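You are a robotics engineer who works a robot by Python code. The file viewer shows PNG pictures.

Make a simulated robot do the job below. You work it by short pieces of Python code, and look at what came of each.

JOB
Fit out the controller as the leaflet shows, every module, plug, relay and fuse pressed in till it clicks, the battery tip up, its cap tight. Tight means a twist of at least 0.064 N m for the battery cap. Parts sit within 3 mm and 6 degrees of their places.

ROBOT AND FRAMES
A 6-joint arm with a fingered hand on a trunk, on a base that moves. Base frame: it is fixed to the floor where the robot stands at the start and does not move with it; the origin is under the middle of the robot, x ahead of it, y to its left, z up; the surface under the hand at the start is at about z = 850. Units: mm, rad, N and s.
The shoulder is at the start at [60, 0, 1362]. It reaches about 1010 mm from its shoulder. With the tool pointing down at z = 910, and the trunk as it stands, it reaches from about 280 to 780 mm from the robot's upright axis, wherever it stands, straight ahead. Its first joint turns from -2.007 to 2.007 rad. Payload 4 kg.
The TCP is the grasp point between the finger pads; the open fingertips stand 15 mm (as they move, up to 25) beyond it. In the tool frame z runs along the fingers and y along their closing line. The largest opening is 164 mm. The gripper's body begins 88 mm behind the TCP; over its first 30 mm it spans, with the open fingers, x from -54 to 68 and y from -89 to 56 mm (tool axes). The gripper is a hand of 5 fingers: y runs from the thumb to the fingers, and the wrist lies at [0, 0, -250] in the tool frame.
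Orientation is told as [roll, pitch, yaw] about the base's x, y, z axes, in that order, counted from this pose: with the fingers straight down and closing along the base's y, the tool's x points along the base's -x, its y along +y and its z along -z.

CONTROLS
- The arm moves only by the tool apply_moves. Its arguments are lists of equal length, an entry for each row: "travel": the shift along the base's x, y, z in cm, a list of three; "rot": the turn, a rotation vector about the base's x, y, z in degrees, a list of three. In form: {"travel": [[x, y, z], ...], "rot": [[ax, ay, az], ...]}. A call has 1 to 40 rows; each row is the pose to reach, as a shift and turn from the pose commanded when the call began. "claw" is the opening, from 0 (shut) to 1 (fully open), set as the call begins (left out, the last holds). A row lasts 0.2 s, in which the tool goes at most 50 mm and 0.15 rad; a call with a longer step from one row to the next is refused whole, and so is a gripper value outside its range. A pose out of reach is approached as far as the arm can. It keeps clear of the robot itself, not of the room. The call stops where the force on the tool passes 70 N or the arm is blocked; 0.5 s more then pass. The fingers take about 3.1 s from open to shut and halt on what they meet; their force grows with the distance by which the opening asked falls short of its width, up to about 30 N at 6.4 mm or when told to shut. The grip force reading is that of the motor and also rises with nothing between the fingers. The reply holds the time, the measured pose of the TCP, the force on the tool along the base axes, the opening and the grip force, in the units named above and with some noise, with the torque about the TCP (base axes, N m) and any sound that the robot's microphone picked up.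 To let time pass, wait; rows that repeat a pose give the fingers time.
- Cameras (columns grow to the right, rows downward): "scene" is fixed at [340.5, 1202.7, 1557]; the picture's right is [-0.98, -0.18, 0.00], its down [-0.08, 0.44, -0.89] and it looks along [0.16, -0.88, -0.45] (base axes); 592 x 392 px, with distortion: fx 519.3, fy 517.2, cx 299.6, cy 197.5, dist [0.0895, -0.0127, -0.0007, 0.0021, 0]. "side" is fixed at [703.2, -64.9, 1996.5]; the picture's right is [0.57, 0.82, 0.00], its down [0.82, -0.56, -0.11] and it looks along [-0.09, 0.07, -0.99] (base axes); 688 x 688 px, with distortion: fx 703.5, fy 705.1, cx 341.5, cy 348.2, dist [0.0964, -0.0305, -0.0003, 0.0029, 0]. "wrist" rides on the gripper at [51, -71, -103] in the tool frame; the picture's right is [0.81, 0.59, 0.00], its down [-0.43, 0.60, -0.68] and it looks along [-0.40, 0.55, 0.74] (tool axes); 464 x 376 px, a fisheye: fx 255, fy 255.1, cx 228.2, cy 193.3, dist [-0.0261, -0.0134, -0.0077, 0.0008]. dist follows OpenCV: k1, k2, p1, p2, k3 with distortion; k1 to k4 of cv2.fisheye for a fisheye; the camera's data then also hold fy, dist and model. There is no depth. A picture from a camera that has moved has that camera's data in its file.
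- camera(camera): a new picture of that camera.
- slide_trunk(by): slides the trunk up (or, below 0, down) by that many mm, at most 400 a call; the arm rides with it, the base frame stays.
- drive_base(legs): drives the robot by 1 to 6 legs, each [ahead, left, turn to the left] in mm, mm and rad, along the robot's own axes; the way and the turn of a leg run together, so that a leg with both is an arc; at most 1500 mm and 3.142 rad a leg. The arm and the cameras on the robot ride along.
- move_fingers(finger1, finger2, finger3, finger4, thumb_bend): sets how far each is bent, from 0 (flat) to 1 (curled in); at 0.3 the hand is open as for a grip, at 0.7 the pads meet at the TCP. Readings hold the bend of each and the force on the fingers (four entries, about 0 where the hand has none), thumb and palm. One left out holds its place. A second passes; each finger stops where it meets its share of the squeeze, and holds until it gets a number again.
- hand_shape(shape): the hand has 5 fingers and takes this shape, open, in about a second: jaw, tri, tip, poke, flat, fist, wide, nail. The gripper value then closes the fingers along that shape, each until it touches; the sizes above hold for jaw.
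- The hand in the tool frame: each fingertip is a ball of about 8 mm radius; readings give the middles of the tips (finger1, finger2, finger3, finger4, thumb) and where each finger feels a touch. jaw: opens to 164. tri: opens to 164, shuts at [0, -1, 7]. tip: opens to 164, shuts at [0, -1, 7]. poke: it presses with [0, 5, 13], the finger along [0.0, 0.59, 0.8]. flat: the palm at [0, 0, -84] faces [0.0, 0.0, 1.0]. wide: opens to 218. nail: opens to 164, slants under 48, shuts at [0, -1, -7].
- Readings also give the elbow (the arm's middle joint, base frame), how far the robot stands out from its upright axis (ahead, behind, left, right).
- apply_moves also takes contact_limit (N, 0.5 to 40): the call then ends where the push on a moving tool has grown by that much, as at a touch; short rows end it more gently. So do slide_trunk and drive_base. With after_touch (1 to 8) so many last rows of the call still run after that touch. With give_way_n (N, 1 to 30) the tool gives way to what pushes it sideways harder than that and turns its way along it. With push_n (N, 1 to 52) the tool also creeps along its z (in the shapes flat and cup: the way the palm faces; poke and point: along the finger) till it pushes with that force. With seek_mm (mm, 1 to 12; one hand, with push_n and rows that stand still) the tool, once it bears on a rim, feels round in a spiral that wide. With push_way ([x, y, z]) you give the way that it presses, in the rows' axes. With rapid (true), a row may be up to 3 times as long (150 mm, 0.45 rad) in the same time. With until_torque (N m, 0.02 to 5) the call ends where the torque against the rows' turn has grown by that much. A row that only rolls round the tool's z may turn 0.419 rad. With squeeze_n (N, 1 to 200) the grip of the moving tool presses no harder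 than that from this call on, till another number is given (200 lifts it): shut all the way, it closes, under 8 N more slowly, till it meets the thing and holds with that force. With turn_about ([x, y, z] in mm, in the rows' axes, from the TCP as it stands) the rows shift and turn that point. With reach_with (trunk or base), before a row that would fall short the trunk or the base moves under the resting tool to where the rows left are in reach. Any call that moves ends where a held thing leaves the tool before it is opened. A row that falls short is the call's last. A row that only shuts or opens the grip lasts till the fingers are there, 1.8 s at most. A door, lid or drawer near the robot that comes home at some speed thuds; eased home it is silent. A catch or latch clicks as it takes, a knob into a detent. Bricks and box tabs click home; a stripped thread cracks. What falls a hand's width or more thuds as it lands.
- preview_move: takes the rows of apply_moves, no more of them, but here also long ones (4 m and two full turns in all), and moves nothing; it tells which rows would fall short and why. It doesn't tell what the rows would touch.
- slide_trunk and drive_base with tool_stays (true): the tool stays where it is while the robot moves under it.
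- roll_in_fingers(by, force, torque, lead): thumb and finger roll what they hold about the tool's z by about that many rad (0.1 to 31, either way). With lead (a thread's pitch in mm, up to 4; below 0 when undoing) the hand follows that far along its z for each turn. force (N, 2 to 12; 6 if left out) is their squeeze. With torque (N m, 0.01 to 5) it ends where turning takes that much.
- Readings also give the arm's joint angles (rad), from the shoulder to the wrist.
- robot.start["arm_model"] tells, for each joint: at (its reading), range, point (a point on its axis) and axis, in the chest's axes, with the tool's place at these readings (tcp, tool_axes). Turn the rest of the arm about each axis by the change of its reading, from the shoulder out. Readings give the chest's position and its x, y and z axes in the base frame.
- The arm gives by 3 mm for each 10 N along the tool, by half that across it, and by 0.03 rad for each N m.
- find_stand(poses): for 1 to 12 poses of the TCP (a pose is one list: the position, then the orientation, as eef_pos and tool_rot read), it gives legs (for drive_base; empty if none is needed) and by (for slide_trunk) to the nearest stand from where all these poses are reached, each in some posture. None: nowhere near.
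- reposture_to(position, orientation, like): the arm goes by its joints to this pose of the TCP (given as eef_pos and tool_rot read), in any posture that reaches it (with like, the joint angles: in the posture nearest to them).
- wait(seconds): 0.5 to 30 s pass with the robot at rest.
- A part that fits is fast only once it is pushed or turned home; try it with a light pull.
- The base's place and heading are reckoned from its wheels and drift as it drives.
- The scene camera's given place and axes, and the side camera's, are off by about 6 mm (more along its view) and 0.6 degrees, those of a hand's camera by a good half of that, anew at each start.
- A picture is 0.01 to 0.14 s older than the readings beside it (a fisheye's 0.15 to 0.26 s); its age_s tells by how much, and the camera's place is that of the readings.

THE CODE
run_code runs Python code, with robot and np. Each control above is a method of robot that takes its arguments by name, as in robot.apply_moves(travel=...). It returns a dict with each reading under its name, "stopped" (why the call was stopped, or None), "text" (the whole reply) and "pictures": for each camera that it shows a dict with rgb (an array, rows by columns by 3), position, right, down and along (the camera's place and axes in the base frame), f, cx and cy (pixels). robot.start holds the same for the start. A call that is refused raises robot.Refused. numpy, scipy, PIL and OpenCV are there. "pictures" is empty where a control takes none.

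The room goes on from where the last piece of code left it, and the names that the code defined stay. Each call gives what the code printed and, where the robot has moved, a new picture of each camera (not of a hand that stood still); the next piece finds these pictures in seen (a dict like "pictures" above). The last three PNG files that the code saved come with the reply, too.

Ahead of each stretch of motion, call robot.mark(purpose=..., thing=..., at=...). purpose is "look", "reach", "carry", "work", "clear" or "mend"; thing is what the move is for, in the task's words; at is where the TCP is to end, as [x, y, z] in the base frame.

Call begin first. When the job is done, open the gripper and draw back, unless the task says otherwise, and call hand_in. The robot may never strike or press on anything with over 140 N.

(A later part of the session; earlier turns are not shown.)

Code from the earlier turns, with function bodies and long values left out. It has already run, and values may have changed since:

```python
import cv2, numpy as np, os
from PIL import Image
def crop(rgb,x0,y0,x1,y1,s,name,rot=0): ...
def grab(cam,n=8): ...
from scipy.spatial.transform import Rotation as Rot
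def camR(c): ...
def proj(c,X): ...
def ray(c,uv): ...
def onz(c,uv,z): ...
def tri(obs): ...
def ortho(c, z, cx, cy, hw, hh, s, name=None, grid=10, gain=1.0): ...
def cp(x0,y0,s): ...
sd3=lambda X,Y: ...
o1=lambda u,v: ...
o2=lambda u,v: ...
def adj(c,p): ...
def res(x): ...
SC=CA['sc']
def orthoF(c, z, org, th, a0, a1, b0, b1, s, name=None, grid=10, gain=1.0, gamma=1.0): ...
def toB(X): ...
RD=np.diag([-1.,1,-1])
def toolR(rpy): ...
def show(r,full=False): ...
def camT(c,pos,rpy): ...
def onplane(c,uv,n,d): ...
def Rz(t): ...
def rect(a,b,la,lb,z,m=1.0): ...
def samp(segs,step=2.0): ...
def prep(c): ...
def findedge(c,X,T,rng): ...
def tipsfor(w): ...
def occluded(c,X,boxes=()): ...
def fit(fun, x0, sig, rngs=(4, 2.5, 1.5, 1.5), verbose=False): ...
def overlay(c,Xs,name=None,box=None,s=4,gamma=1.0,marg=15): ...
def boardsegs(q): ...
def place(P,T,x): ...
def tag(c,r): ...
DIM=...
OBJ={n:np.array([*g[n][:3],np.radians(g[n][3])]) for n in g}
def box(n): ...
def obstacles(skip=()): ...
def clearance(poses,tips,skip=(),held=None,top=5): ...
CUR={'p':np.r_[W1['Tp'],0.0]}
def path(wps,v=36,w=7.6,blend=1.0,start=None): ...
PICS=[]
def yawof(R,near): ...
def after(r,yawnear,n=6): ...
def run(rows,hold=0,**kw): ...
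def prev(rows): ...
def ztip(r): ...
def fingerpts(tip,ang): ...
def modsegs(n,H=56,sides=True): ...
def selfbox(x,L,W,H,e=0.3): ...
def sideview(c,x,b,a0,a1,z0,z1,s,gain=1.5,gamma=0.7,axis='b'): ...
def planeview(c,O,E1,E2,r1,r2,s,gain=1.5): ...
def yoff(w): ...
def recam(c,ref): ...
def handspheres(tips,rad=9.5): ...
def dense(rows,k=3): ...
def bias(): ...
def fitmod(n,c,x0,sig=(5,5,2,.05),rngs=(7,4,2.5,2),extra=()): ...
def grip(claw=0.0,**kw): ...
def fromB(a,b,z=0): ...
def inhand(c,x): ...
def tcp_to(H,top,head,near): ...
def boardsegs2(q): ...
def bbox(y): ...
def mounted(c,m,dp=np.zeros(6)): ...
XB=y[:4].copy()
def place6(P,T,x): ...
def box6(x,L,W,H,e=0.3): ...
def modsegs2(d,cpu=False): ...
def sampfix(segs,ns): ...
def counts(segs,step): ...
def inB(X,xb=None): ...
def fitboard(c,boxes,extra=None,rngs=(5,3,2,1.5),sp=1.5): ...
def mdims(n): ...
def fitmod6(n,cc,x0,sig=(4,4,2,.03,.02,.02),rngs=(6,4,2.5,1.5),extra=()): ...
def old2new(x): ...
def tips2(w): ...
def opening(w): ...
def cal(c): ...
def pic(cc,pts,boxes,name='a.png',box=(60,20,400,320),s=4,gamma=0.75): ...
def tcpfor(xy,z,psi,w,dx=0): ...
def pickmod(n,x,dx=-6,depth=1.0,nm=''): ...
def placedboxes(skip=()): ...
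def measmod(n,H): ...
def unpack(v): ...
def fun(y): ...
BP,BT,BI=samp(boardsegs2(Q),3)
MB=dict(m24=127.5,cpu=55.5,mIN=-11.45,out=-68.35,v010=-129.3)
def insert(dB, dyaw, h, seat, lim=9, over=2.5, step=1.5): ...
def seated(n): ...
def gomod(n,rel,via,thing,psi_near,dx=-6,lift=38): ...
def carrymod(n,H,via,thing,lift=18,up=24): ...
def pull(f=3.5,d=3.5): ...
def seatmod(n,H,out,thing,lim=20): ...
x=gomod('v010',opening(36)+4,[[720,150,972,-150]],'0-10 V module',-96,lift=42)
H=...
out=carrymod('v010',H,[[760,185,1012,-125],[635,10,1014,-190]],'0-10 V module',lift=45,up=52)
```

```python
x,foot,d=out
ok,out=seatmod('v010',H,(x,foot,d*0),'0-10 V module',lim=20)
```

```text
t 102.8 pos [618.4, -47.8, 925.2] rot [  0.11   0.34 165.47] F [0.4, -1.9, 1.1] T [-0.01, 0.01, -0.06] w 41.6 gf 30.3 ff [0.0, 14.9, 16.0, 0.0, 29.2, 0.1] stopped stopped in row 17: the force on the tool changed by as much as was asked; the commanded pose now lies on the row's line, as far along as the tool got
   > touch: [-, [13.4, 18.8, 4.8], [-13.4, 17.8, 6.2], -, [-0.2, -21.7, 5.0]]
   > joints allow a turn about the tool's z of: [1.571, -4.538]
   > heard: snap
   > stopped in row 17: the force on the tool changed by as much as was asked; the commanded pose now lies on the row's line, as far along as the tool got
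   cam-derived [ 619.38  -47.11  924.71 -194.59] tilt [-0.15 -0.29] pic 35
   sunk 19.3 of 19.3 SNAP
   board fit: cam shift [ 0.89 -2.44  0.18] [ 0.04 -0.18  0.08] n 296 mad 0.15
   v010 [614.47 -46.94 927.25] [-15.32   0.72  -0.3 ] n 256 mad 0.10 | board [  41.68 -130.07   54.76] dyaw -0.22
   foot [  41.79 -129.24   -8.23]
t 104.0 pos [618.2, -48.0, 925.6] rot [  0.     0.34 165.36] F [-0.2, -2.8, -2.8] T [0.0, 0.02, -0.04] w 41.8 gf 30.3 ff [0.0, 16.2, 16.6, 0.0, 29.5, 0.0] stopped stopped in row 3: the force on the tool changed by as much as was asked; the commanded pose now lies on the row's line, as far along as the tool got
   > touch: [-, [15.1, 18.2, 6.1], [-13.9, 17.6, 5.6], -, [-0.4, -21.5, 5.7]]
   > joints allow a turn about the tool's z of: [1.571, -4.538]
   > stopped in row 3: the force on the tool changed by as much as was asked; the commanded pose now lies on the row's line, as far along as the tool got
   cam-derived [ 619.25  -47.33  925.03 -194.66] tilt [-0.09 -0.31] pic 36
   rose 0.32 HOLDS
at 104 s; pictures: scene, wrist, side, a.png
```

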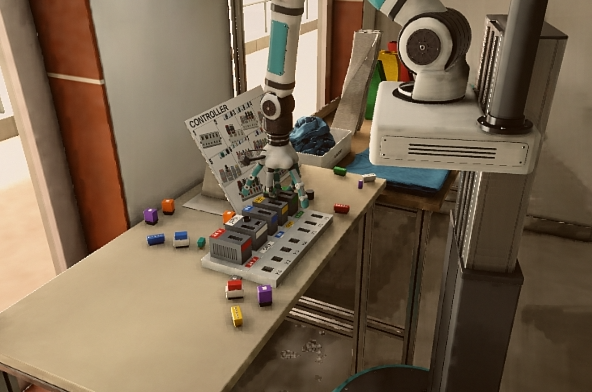

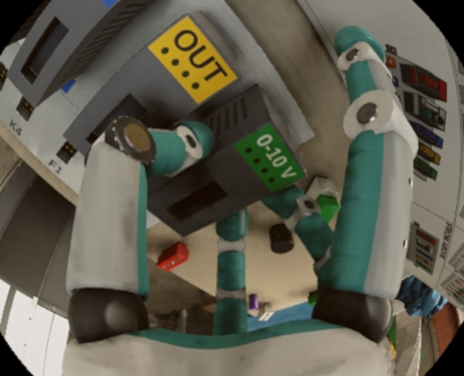

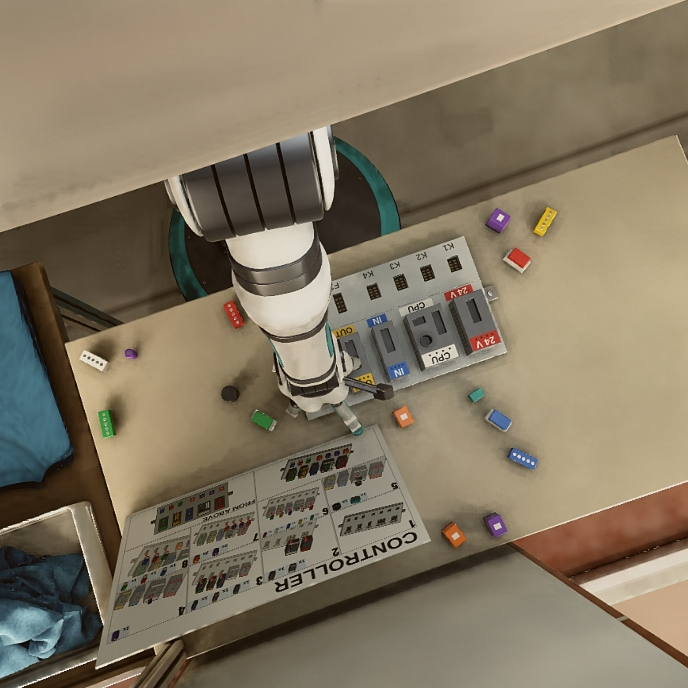

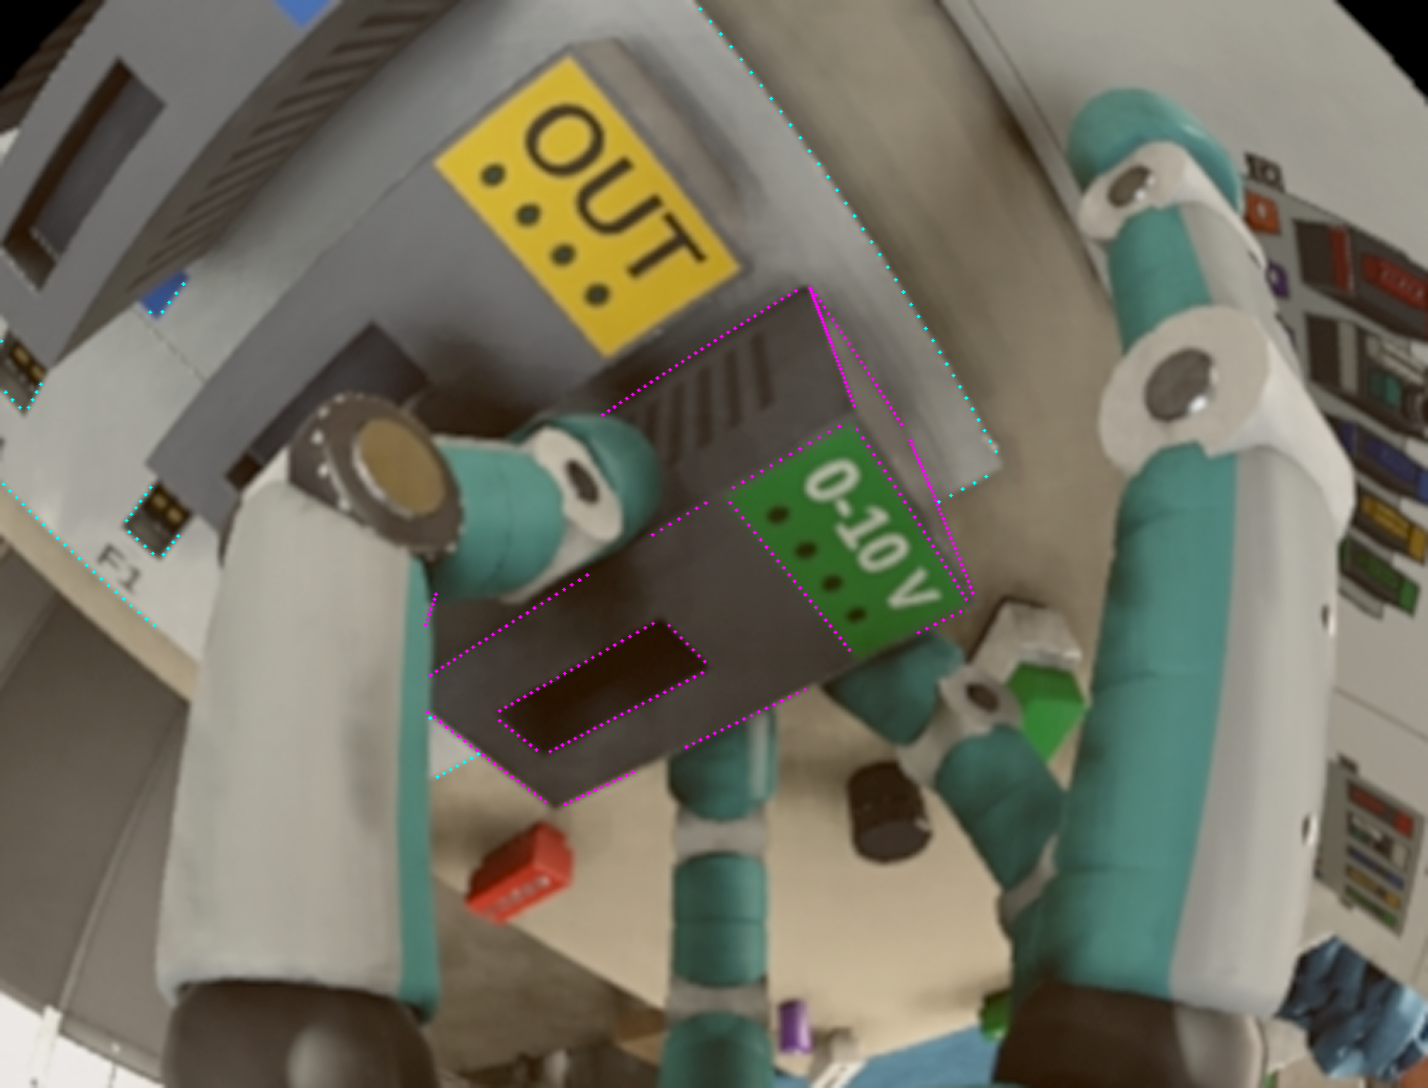

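```python
seated('v010')
def circ(a,b,z,r,n=48):
    t=np.arange(n)*2*np.pi/n; return np.c_[a+r*np.cos(t),b+r*np.sin(t),np.full(n,z)],np.c_[-np.sin(t),np.cos(t),np.zeros(n)]
cpuviews=[]
for i in (10,11,12):
    cc=cal(PICS[i]); xx=fitmod6('cpu',cc,OBJ['cpu'] if False else np.array([530.2,-286,913,np.radians(28)]),sig=(4,4,2,.03,.004,.004)); cpuviews.append((cc,xx))
for i in (19,20,21,28,30):
    cc=cal(PICS[i]); xx=fitmod6('cpu',cc,OBJ['cpu'],sig=(4,4,2,.004,.002,.002),rngs=(5,3,2,1.5)); cpuviews.append((cc,xx))
def fun(y):
    out=[]
    for cc,xx in cpuviews:
        P1,T1=circ(y[0],y[1],y[2],y[3]);P2,T2=circ(y[0],y[1],y[2],y[4]); P3,T3=sampfix(rect(y[5],y[6],y[7],y[8],0),[8,14,8,14]); P4,T4=sampfix(rect(y[9],y[10],y[11],y[12],0),[20,8,20,8])
        out.append((cc,*place6(np.vstack([P1,P2,P3,P4]),np.vstack([T1,T2,T3,T4]),xx),[]))
    return out
y=fit(fun,[3.5,-12.5,8,9.5,7.4,-27.5,-12.5,10.5,19,-16.1,15.5,36.8,12.9],[2,2,3,1,1,1,1,1,1,1,1,1,1],rngs=(4,2.5,1.5,1.2)); print(y,fit.mad); NECK=y.copy()
ims=[]
for cc,X,_,_ in fun(y):
    u=proj(cc,X[:48]).mean(0).astype(int); x0=int(np.clip(u[0]-55,0,464-110)); y0=int(np.clip(u[1]-40,0,376-110)); ims.append(overlay(cc,[X],None,box=(x0,y0,x0+110,y0+110),s=4.2,gamma=0.55))
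Image.fromarray(np.vstack([np.hstack(ims[:4]),np.hstack(ims[4:])])).save('a.png')
def look(cc,X,hw=22,s=9,gamma=0.7):
    u=proj(cc,X)[0]; M=np.float32([[s,0,-(u[0]-hw)*s],[0,s,-(u[1]-hw)*s]]); im=cv2.warpAffine(cc['rgb'],M,(2*hw*s,2*hw*s),flags=cv2.INTER_CUBIC); return (255*(im/255.)**gamma).astype(np.uint8)
mid=lambda n: OBJ[n][:3]-[0,0,12]
Image.fromarray(np.vstack([np.hstack([look(cal(PICS[i]),mid(n)) for n,i in L]) for L in ([('bat',28),('bat',36),('cap',36),('cap',34)],[('card',3),('card',4),('pblue',33),('pred',36)])])).save('b.png')
```

```text
cpu [ 530.31 -285.94  913.12] [27.79  0.03 -0.25] n 401 mad 0.12 | board [  22.68 -382.74   40.63] dyaw 42.89
   cpu [ 530.11 -287.    911.36] [27.94 -0.38 -0.21] n 409 mad 0.14 | board [  22.76 -383.81   38.87] dyaw 43.04
   cpu [ 530.03 -285.92  913.86] [28.23  0.    0.05] n 358 mad 0.11 | board [  22.4  -382.79   41.37] dyaw 43.33
   cpu [660.95 132.98 927.05] [-14.94  -0.13   0.17] n 259 mad 0.15 | board [39.69 55.75 54.56] dyaw 0.16
   cpu [662.49 133.4  928.28] [-14.93  -0.13   0.15] n 242 mad 0.14 | board [41.07 56.56 55.79] dyaw 0.17
   cpu [662.66 133.95 927.17] [-14.89  -0.15   0.12] n 254 mad 0.14 | board [41.09 57.13 54.68] dyaw 0.21
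   cpu [661.59 132.15 926.33] [-15.16  -0.29  -0.11] n 216 mad 0.13 | board [40.53 55.11 53.85] dyaw -0.06
   cpu [663.07 132.89 926.71] [-15.24  -0.11  -0.05] n 184 mad 0.06 | board [41.76 56.22 54.22] dyaw -0.14
[  4.18 -12.22   7.28   7.76   7.76 -27.81 -12.18  10.64  18.42 -15.81  15.62  36.19  12.7 ] 0.13080492830856924
at 104 s; pictures: a.png, b.png
```

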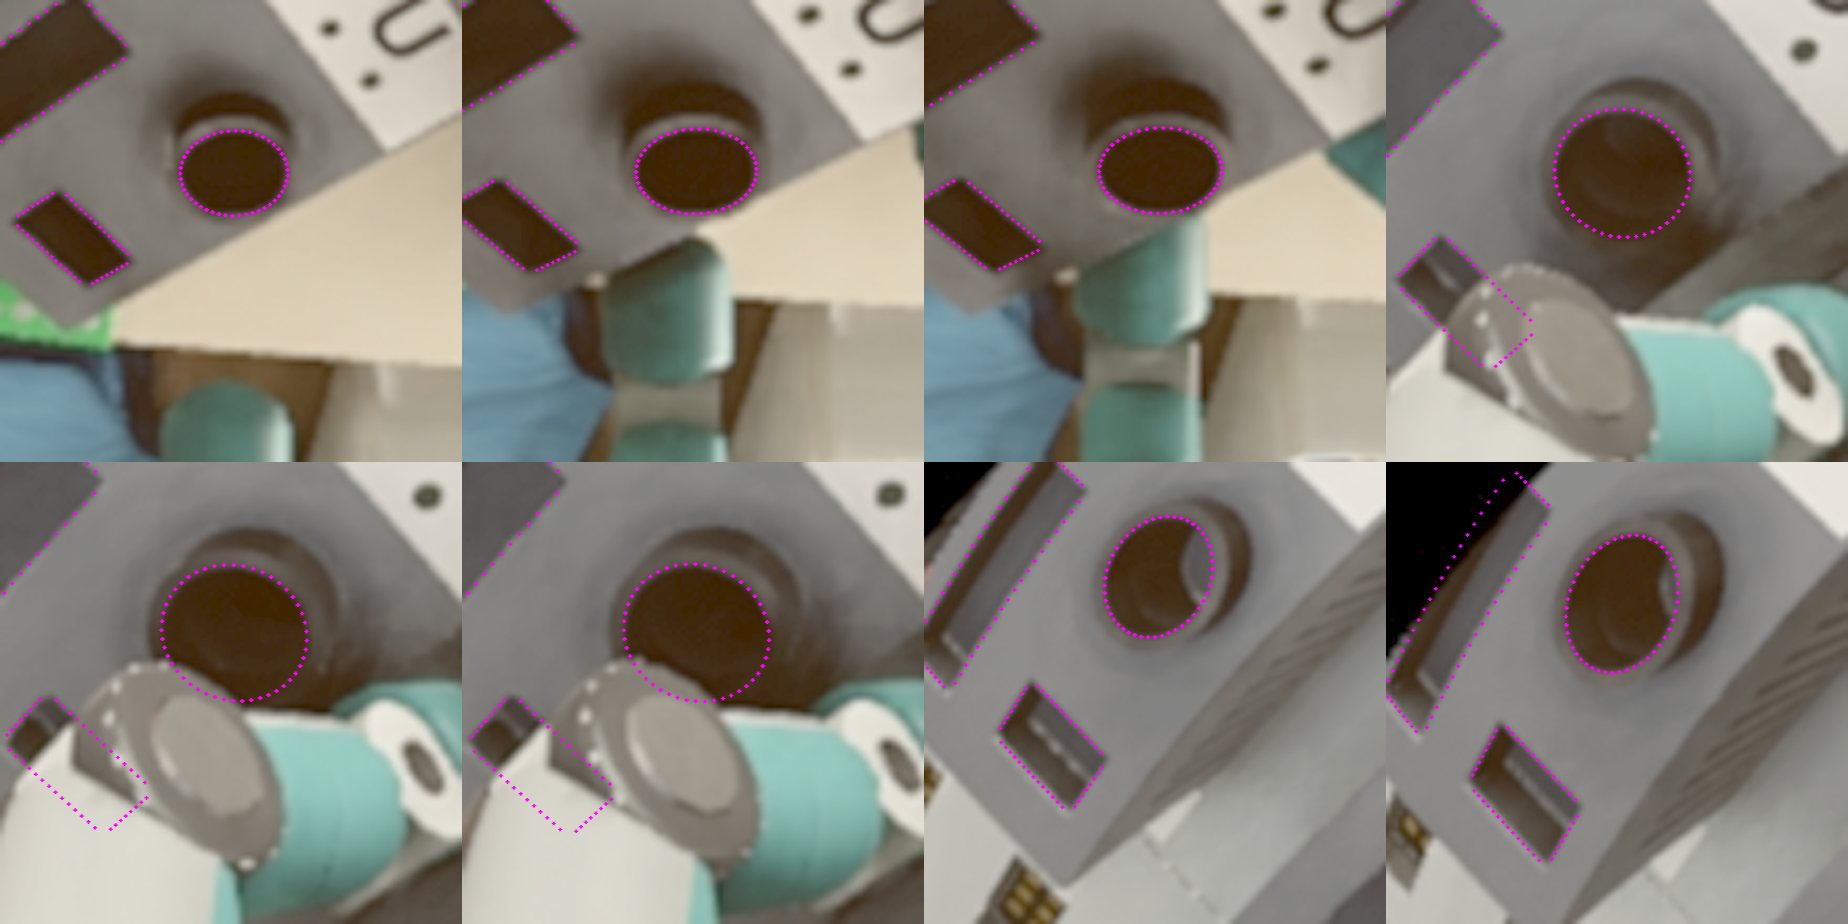

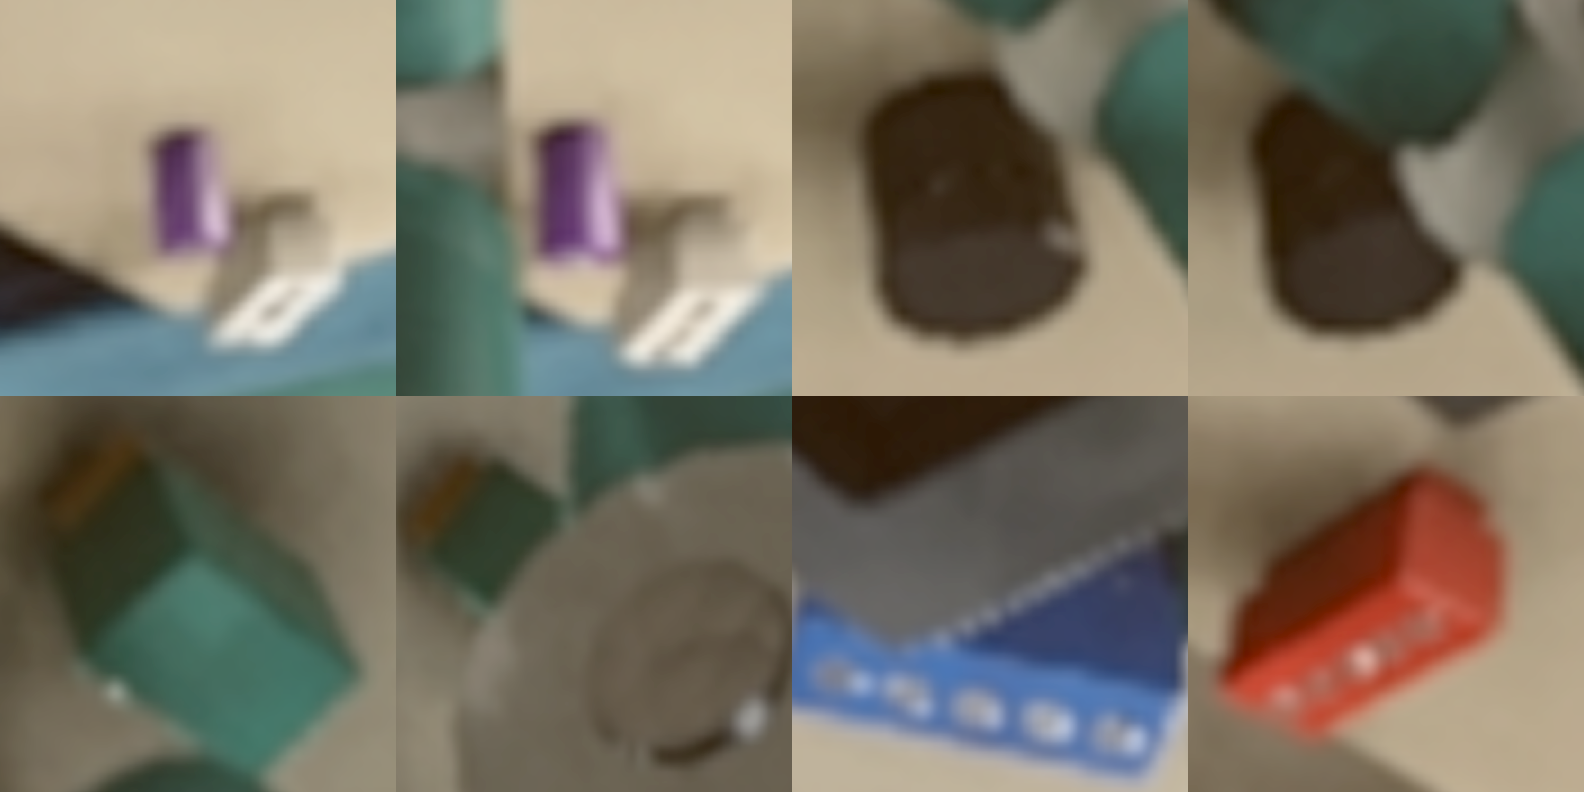

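```python
OBJ['neck']=np.r_[fromB(41.5+4.2,55.5-12.2,54.6+7.6),XB[3]]; DIM['neck']=(19.5,19.5,7.6)
def cylpts(c,x,r,h,top=True,step=1.0,bottom=True):
    # x: top centre (+ optional tilt x[3:5])
    R=Rot.from_rotvec([x[3],x[4],0]).as_matrix() if len(x)>3 else np.eye(3)
    q=R.T@(c['position']-x[:3]); a=np.arctan2(q[1],q[0]); da=np.arccos(min(r/np.hypot(q[0],q[1]),.999))
    P,T=circ(0,0,0,r,40); Ps=[P];Ts=[T]
    for s_ in(-1,1):
        z=-np.linspace(1.5,h-1.5,20); Ps.append(np.c_[np.full(20,r*np.cos(a+s_*da)),np.full(20,r*np.sin(a+s_*da)),z]); Ts.append(np.tile([0,0,1.],(20,1)))
    if bottom:
        t=a+np.linspace(-da,da,16)*0.9; Ps.append(np.c_[r*np.cos(t),r*np.sin(t),np.full(16,-h)]); Ts.append(np.c_[-np.sin(t),np.cos(t),np.zeros(16)])
    return np.vstack(Ps)@R.T+x[:3],np.vstack(Ts)@R.T
def reach(T,rel,via,thing,lift=36,hover=25,skip=(),minclr=5,hold=1,first=1):
    p=CUR['p']; rows=path([p+[0,0,lift,0]]+via+[T+[0,0,hover+18,0],T+[0,0,hover,0]]); rows=np.vstack([p]*first+[rows])
    cl=clearance(dense(rows)[3*first+6:],tipsfor(rel),skip=skip); print(T,len(rows),cl)
    if cl[0][1][0]<minclr: print('NOT MOVED'); return None
    robot.mark(purpose='reach',thing=thing,at=[float(v) for v in T[:3]])
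    return run(rows,hold=hold,claw=rel/164)
T=np.r_[OBJ['bat'][:2],875.5,-135]
print(clearance([T],tips2(14),skip=['bat']),clearance([T],tipsfor(34),skip=['bat']))
r=reach(T,opening(40)+4,[[500,-180,962,-160]],'battery'); c=cal(CUR['c'])
y=fit(lambda y:[(c,*cylpts(c,y[:3],y[3],y[4]),[])],np.r_[OBJ['bat'][:2],874.5,6.9,24],[4,4,1,.7,1.5],rngs=(7,4,2.5,1.5)); print(y,fit.mad,fit.n,'tool',c['TR'].T@(y[:3]-c['Tp']))
pic(c,[cylpts(c,y[:3],y[3],y[4])[0]],[],box=(150,70,310,230),s=7);
```

```text
[('pwhite', (8.1, 'f3', 0)), ('table', (9.0, 'f2', 0)), ('pgreen', (55.7, 'f3', 0)), ('pred', (70.0, 'f1', 0)), ('cap', (78.5, 'f1', 0))] [('pwhite', (4.8, 'f3', 0)), ('table', (9.0, 'f2', 0)), ('pred', (47.5, 'f1', 0)), ('pgreen', (51.0, 'f3', 0)), ('cap', (68.1, 'f1', 0))]
[ 412.68 -274.48  875.5  -135.  ] 13 [('v010', (14.2, 'f5', 0)), ('pwhite', (14.6, 'f3', 29)), ('bat', (19.4, 'f5', 29)), ('out', (27.3, 'f5', 0)), ('table', (34.0, 'f2', 29))]
t 108.3 pos [412.4, -273.6, 898.2] rot [  -0.06    0.23 -134.93] F [0.6, -0.8, 0.1] T [-0.02, -0.01, 0.06] w 49.7 gf 0.0 ff [0.0, 0.0, 0.0, 0.0, 0.0, 0.1] stopped None
   > joints allow a turn about the tool's z of: [3.491, -2.618]
   cam-derived [ 412.66 -274.1   898.56 -134.91] tilt [ 0.18 -0.13] pic 37
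[ 409.58 -272.74  874.43    6.94   24.24] 0.17291895219844627 84 tool [-1.3  -3.13 24.12]
at 108 s; pictures: scene, wrist, side, a.png
```

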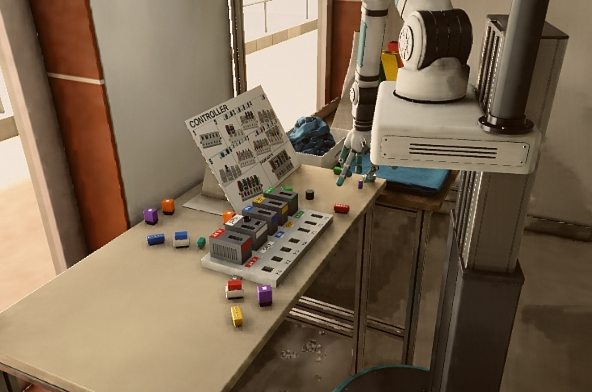

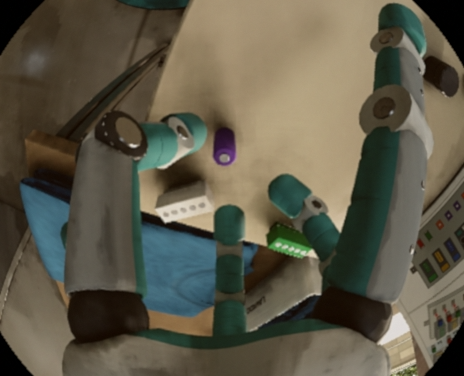

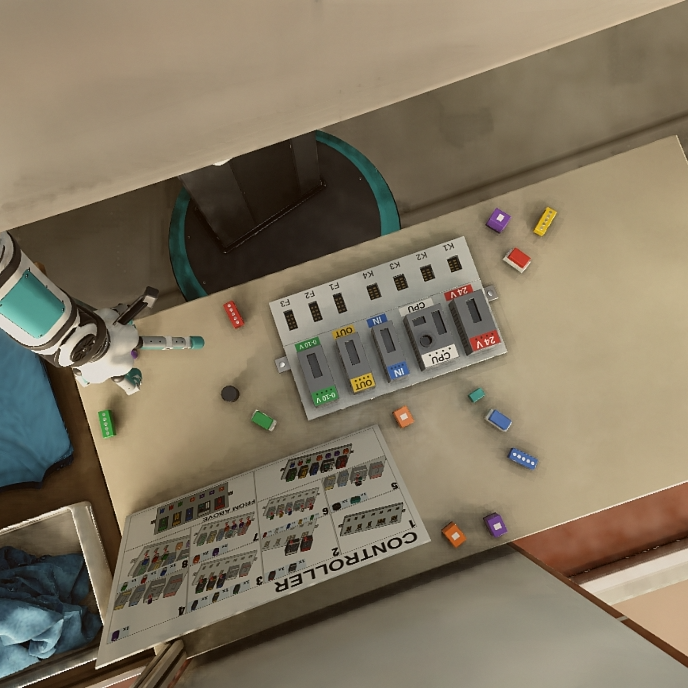

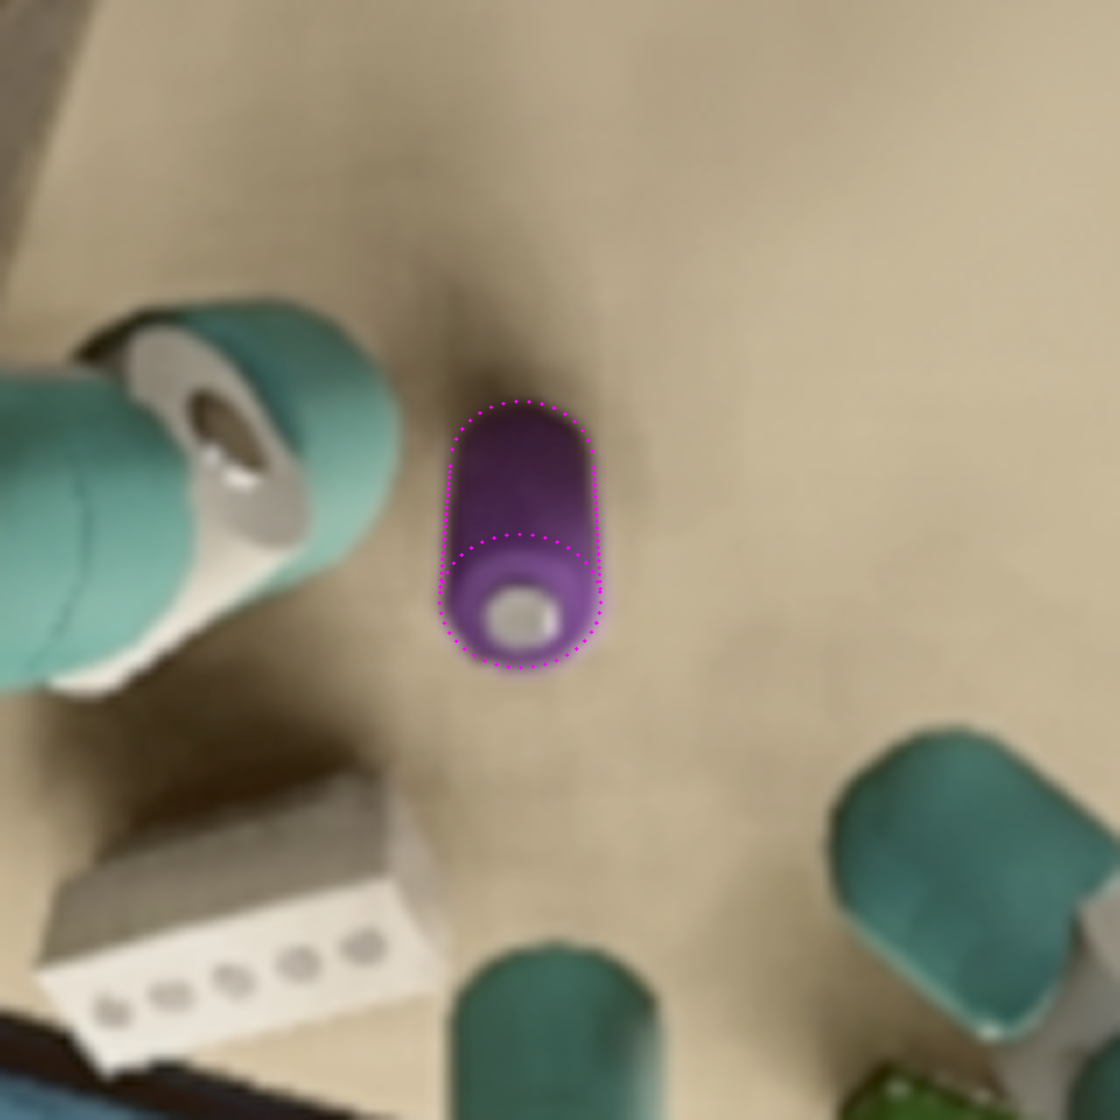

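```python
def intool(c,X): return c['TR'].T@(np.array(X[:3])-c['Tp'])
def down_to(h,want,dyaw=0,claw=None,v=12,hold=1,skip=(),tipsw=None):
    # move so that the point now at tool coords h ends at tool coords want
    c=CUR['c']; R=c['TR']; X=R@np.array(h[:3]); R2=Rz(np.radians(dyaw))@R; d=X-R2@np.array(want)
    p=CUR['p']; rows=path([p+np.r_[d[:2],d[2]*0.4,dyaw],p+np.r_[d,dyaw]],v=v)
    if tipsw is not None: print('   clr',clearance(dense(rows),tipsfor(tipsw),skip=skip,top=3))
    kw={} if claw is None else dict(claw=claw/164)
    return run(rows,hold=hold,**kw)
def fitcyl(c,x0,r,h,sig=(3,3,1.5),rngs=(6,4,2.5,1.5),boxes=(),tilt=None):
    x0=list(x0[:3])+([0,0] if tilt else []); sg=list(sig)+([tilt,tilt] if tilt else [])
    y=fit(lambda y:[(c,*cylpts(c,y,r,h),list(boxes))],x0,sg,rngs=rngs); fitcyl.pts=cylpts(c,y,r,h)[0]
    print('   cyl',y[:3],np.degrees(y[3:]),'mad %.2f'%fit.mad,fit.n,'tool',intool(c,y),'board',inB(y)); return y
OBJ['bat'][:3]=y[:3]; h=intool(c,y)
r=down_to(h,[0,0,-0.5],claw=26,tipsw=26,skip=['bat']); c=cal(CUR['c'])
y=fitcyl(c,c['Tp']+c['TR']@[0,0,-0.5],6.95,24.2); h=intool(c,y)
if np.abs(h[:2]).max()<1.6 and abs(h[2])<3:
    r=grip(0.0,squeeze_n=10); c=cal(CUR['c']); y=fitcyl(c,y,6.95,24.2,tilt=0.03)
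pic(c,[fitcyl.pts],[],box=(150,90,310,250),s=7);
```

```text
clr [('pwhite', (4.3, 'f3', 11)), ('table', (9.4, 'f2', 11)), ('pred', (46.6, 'f1', 11))]
t 109.7 pos [409.1, -272.9, 874.8] rot [  -0.06    0.23 -134.93] F [1.0, -0.6, 0.1] T [0.0, 0.01, -0.02] w 27.0 gf 0.0 ff [0.0, 0.4, 0.8, 0.0, 0.9, 0.0] stopped None
   > touch: [-, [5.4, 6.9, 3.1], [-4.2, 5.5, 3.0], -, [0.0, -6.6, 3.1]]
   > joints allow a turn about the tool's z of: [3.491, -2.618]
   cam-derived [ 408.98 -273.99  875.43 -134.96] tilt [ 0.14 -0.18] pic 38
   cyl [ 408.73 -273.55  876.71] [] mad 0.14 42 tool [ 0.14 -0.49 -1.28] board [ -97.93 -402.45    4.22]
t 111.5 pos [409.1, -272.8, 874.8] rot [  -0.06    0.23 -134.93] F [0.6, 0.7, 0.3] T [0.0, 0.01, 0.01] w 10.5 gf 10.7 ff [0.0, 6.0, 6.0, 0.0, 9.6, 0.1] stopped None
   > mean force: [0.02, 0.05, 0.33]
   > touch: [-, [5.0, 6.3, 5.8], [-2.9, 6.0, 6.7], -, [0.2, -7.4, 6.7]]
   > joints allow a turn about the tool's z of: [3.491, -2.618]
   cam-derived [ 408.97 -273.98  875.42 -134.97] tilt [ 0.15 -0.18] pic 39
   tips [[96.1, -30.3, 2.0], [7.6, 10.3, 6.7], [-6.3, 9.7, 7.7], [-99.7, -31.5, -1.5], [-0.7, -12.5, 5.9]] [0.19, 0.67, 0.68, 0.18, 0.67]
   cyl [ 410.61 -275.27  875.56] [3.94 2.37] mad 0.14 35 tool [ 0.25  2.08 -0.14] board [ -95.66 -403.62    3.07]
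at 111 s; pictures: scene, wrist, side, a.png
```

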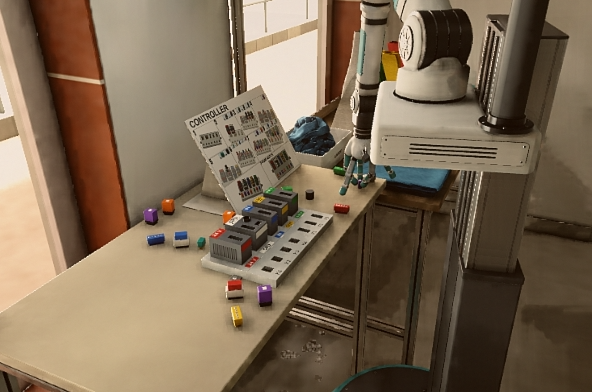

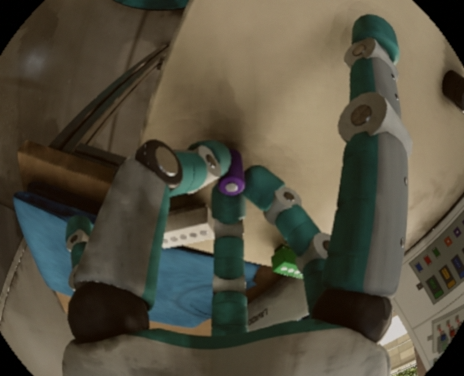

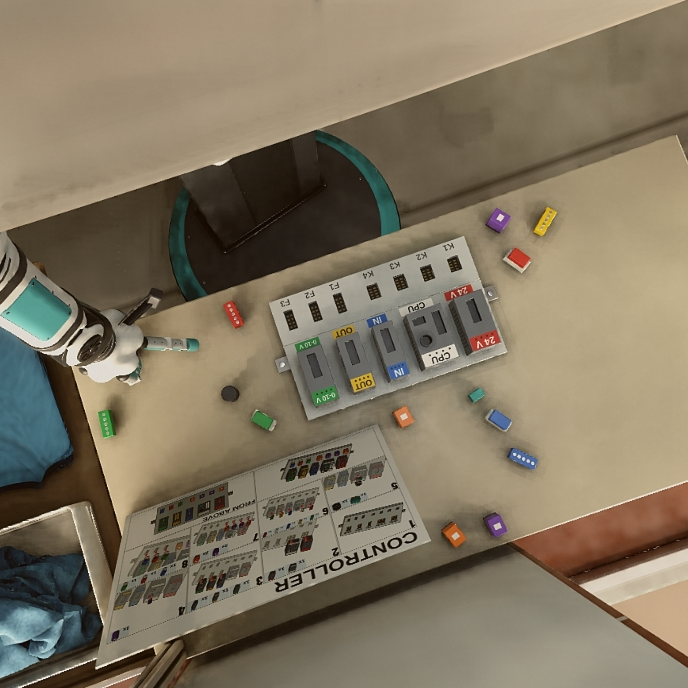

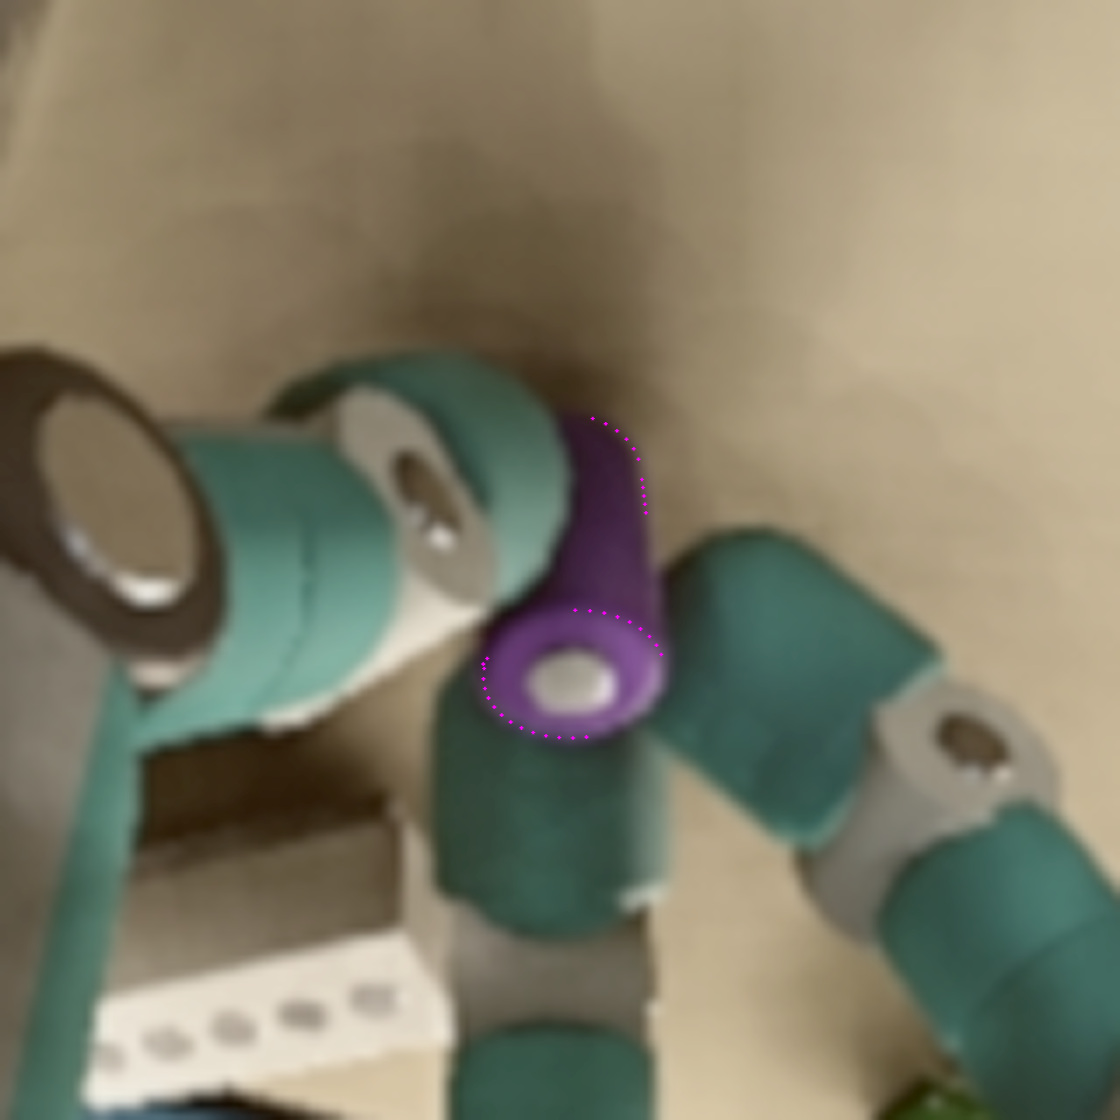

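```python
for i in (37,38,39): print(i,PICS[i]['rd']['grip_width'],PICS[i]['rd']['bend'],PICS[i]['rd']['fingertips'])
def bigs(idx,box,s,gamma=0.7): return np.hstack([(255*(cv2.resize(PICS[i]['rgb'][box[1]:box[3],box[0]:box[2]],None,fx=s,fy=s,interpolation=cv2.INTER_CUBIC)/255.)**gamma).astype(np.uint8) for i in idx])
Image.fromarray(bigs([38,39],(170,120,290,240),7.5)).save('a.png')
n4=recam(grab('scene',8),SC); crop(n4['rgb'],330,150,390,210,14,'b.png')
```

```text
37 49.7 [0.0, 0.58, 0.58, 0.08, 0.58] [[111.1, -36.3, -8.7], [19.1, 25.5, 6.2], [-18.6, 26.6, 7.7], [-108.4, -35.2, -6.8], [0.7, -32.5, 5.9]]
38 27.0 [0.08, 0.68, 0.69, 0.09, 0.64] [[108.9, -35.6, -7.2], [8.6, 13.1, 3.3], [-7.7, 11.0, 3.6], [-110.0, -35.6, -8.9], [0.2, -13.7, 1.6]]
39 10.5 [0.19, 0.67, 0.68, 0.18, 0.67] [[96.1, -30.3, 2.0], [7.6, 10.3, 6.7], [-6.3, 9.7, 7.7], [-99.7, -31.5, -1.5], [-0.7, -12.5, 5.9]]
at 111 s; pictures: a.png, b.png
```

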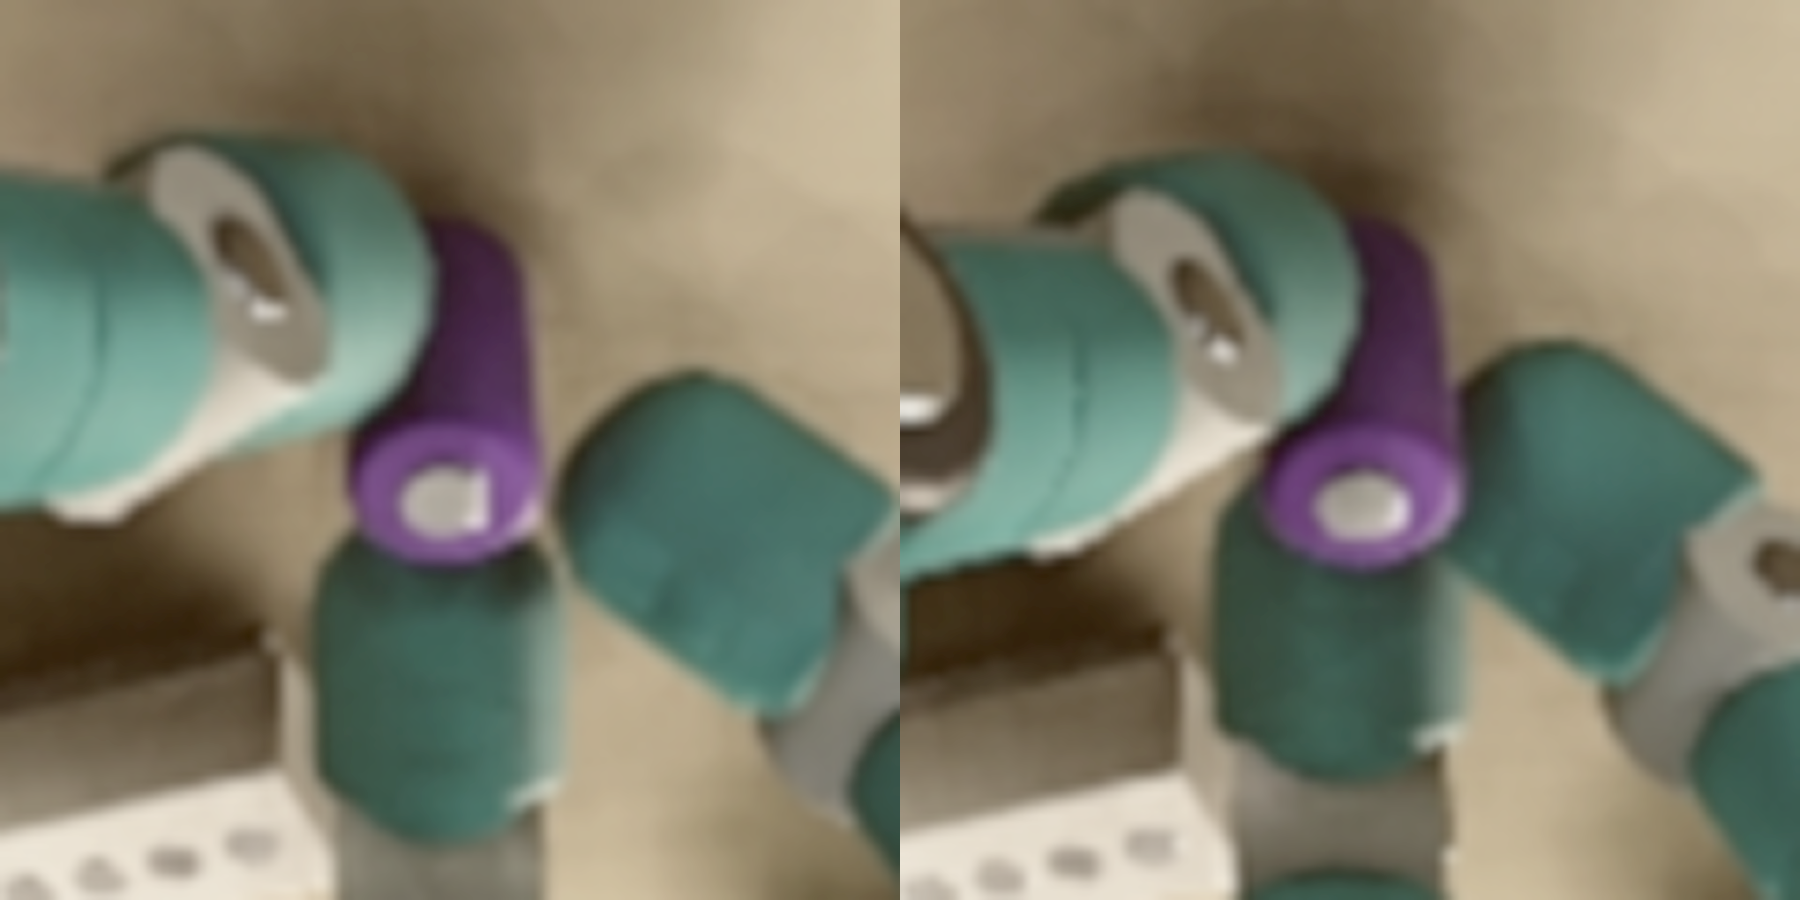

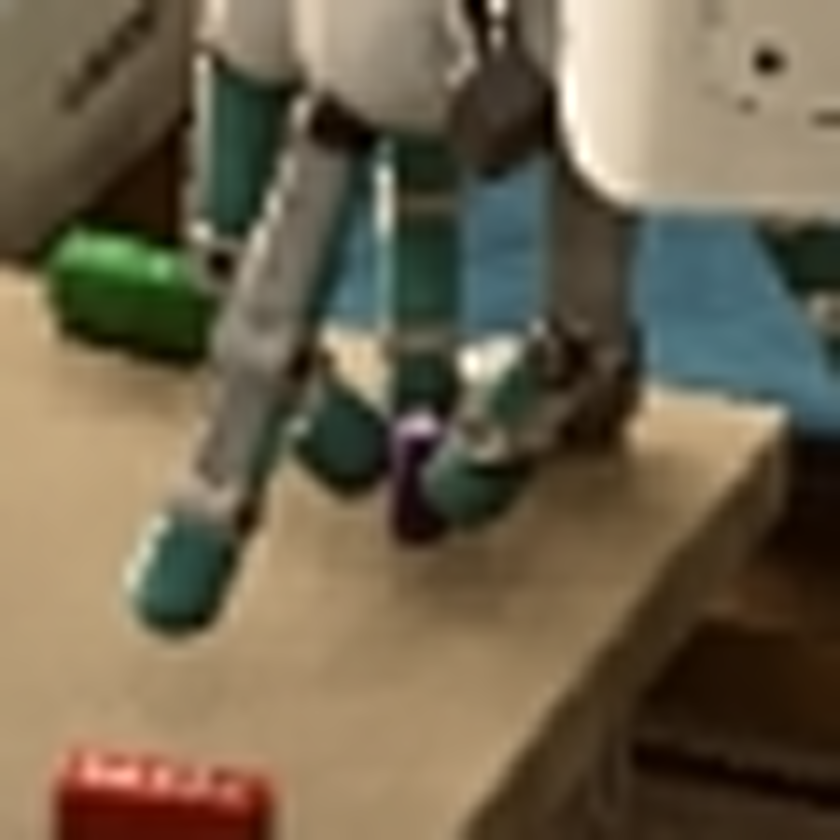

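```python
def refboard(c,heldbox=None,skip=(),rngs=(6,4,2.5,1.5)):
    hb=[heldbox] if heldbox is not None else []
    small=[n for n in OBJ if n not in MB and n not in skip]
    def extra(cc):
        out=[]
        for m in MB:
            d=mdims(m); S=modsegs2(d,m=='cpu'); P,T=sampfix(S,counts(S,2.5))
            out.append((cc,*place(P,T,OBJ[m]),placedboxes([m,*skip])+hb+[selfbox(OBJ[m],*d[:3])]))
        return out
    cb,d=fitboard(c,placedboxes(skip)+hb,extra,rngs=rngs); cb['Tp']=c['Tp']+d[:3]; cb['TR']=Rot.from_rotvec(d[3:]).as_matrix()@c['TR']
    pts=[]
    for cc,X,_,bx in [(cb,*place(BP,BT,XB),placedboxes(skip)+hb+[bbox(XB)])]+extra(cb): pts.append(X[~occluded(cb,X,bx)])
    refboard.pts=np.vstack(pts); return cb
def carry(n,T,via,thing,held,w,lift=20,up=20,hold=2,minclr=3,skip=(),v=36):
    p=CUR['p']; rows=path([p+[0,0,lift,0]]+via+[T+[0,0,up,0],T],v=v)
    cl=clearance(dense(rows)[3:],tips2(w),skip=[n,'table',*skip],held=held); print(T,len(rows),cl)
    if cl[0][1][0]<minclr: print('NOT MOVED'); return None
    robot.mark(purpose='carry',thing=thing,at=[float(v) for v in T[:3]])
    return run(rows,hold=hold)
WELL=OBJ['neck'][:3].copy()
HB=np.array([0.8,0.4,-1.0]); psi=-62
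T=np.r_[WELL+[0,0,24.2+6]-Rz(np.radians(psi))@RD@HB,psi]
r=carry('bat',T,[[470,-180,975,-115],[630,80,985,-66]],'battery',(HB+[-7,-7,0],HB+[7,7,24.2]),10,lift=35,up=16)
c=CUR['c']; x0=c['Tp']+c['TR']@HB
cb=refboard(c,selfbox(np.r_[x0,0],15,15,25,-1),skip=['bat'])
y=fitcyl(cb,cb['Tp']+cb['TR']@HB,6.95,24.2,sig=(1.5,1.5,.5),tilt=0.02,rngs=(4,2.5,1.5))
print('by tool',inB(cb['Tp']+cb['TR']@HB)-inB(WELL),'by picture',inB(y)-inB(WELL),r['fingertips'])
overlay(cb,[refboard.pts,fitcyl.pts[~occluded(cb,fitcyl.pts)],circ(*WELL,7.75)[0]],'a.png',box=(110,40,350,280),s=5.5,gamma=0.7);
```

```text
[663.53 118.5  963.89 -62.  ] 17 [('neck', (6.0, 'held', 47)), ('cpu', (13.6, 'held', 47)), ('pwhite', (22.1, 'f3', 0)), ('out', (22.9, 'f4', 47)), ('mIN', (24.9, 'f4', 47))]
t 116.2 pos [663.0, 117.8, 962.6] rot [ -0.06   0.17 -61.82] F [0.1, -0.1, 0.3] T [-0.04, 0.04, 0.01] w 9.2 gf 9.7 ff [0.1, 6.0, 5.6, 0.0, 8.9, 0.0] stopped None
   > mean force: [-0.15, 0.1, 0.02]
   > touch: [-, [4.8, 5.3, 6.4], [-2.6, 5.6, 6.4], -, [-0.2, -6.8, 7.9]]
   > joints allow a turn about the tool's z of: [3.491, -2.443]
   cam-derived [663.33 115.82 963.88 -61.99] tilt [0.16 0.06] pic 40
   board fit: cam shift [-1.01  2.01 -0.67] [ 0.17 -0.12  0.07] n 942 mad 0.20
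   cyl [660.39 119.3  963.99] [-0.98 -0.1 ] mad 0.11 20 tool [ 2.2  -1.01 -0.77] board [42.71 42.39 91.5 ]
by tool [-1.   -0.97 29.53] by picture [-2.99 -0.91 29.3 ] [[95.1, -30.9, 2.7], [7.8, 10.5, 6.9], [-7.0, 9.1, 7.5], [-89.7, -29.9, 4.5], [0.4, -11.3, 7.0]]
at 116 s; pictures: scene, wrist, side, a.png
```

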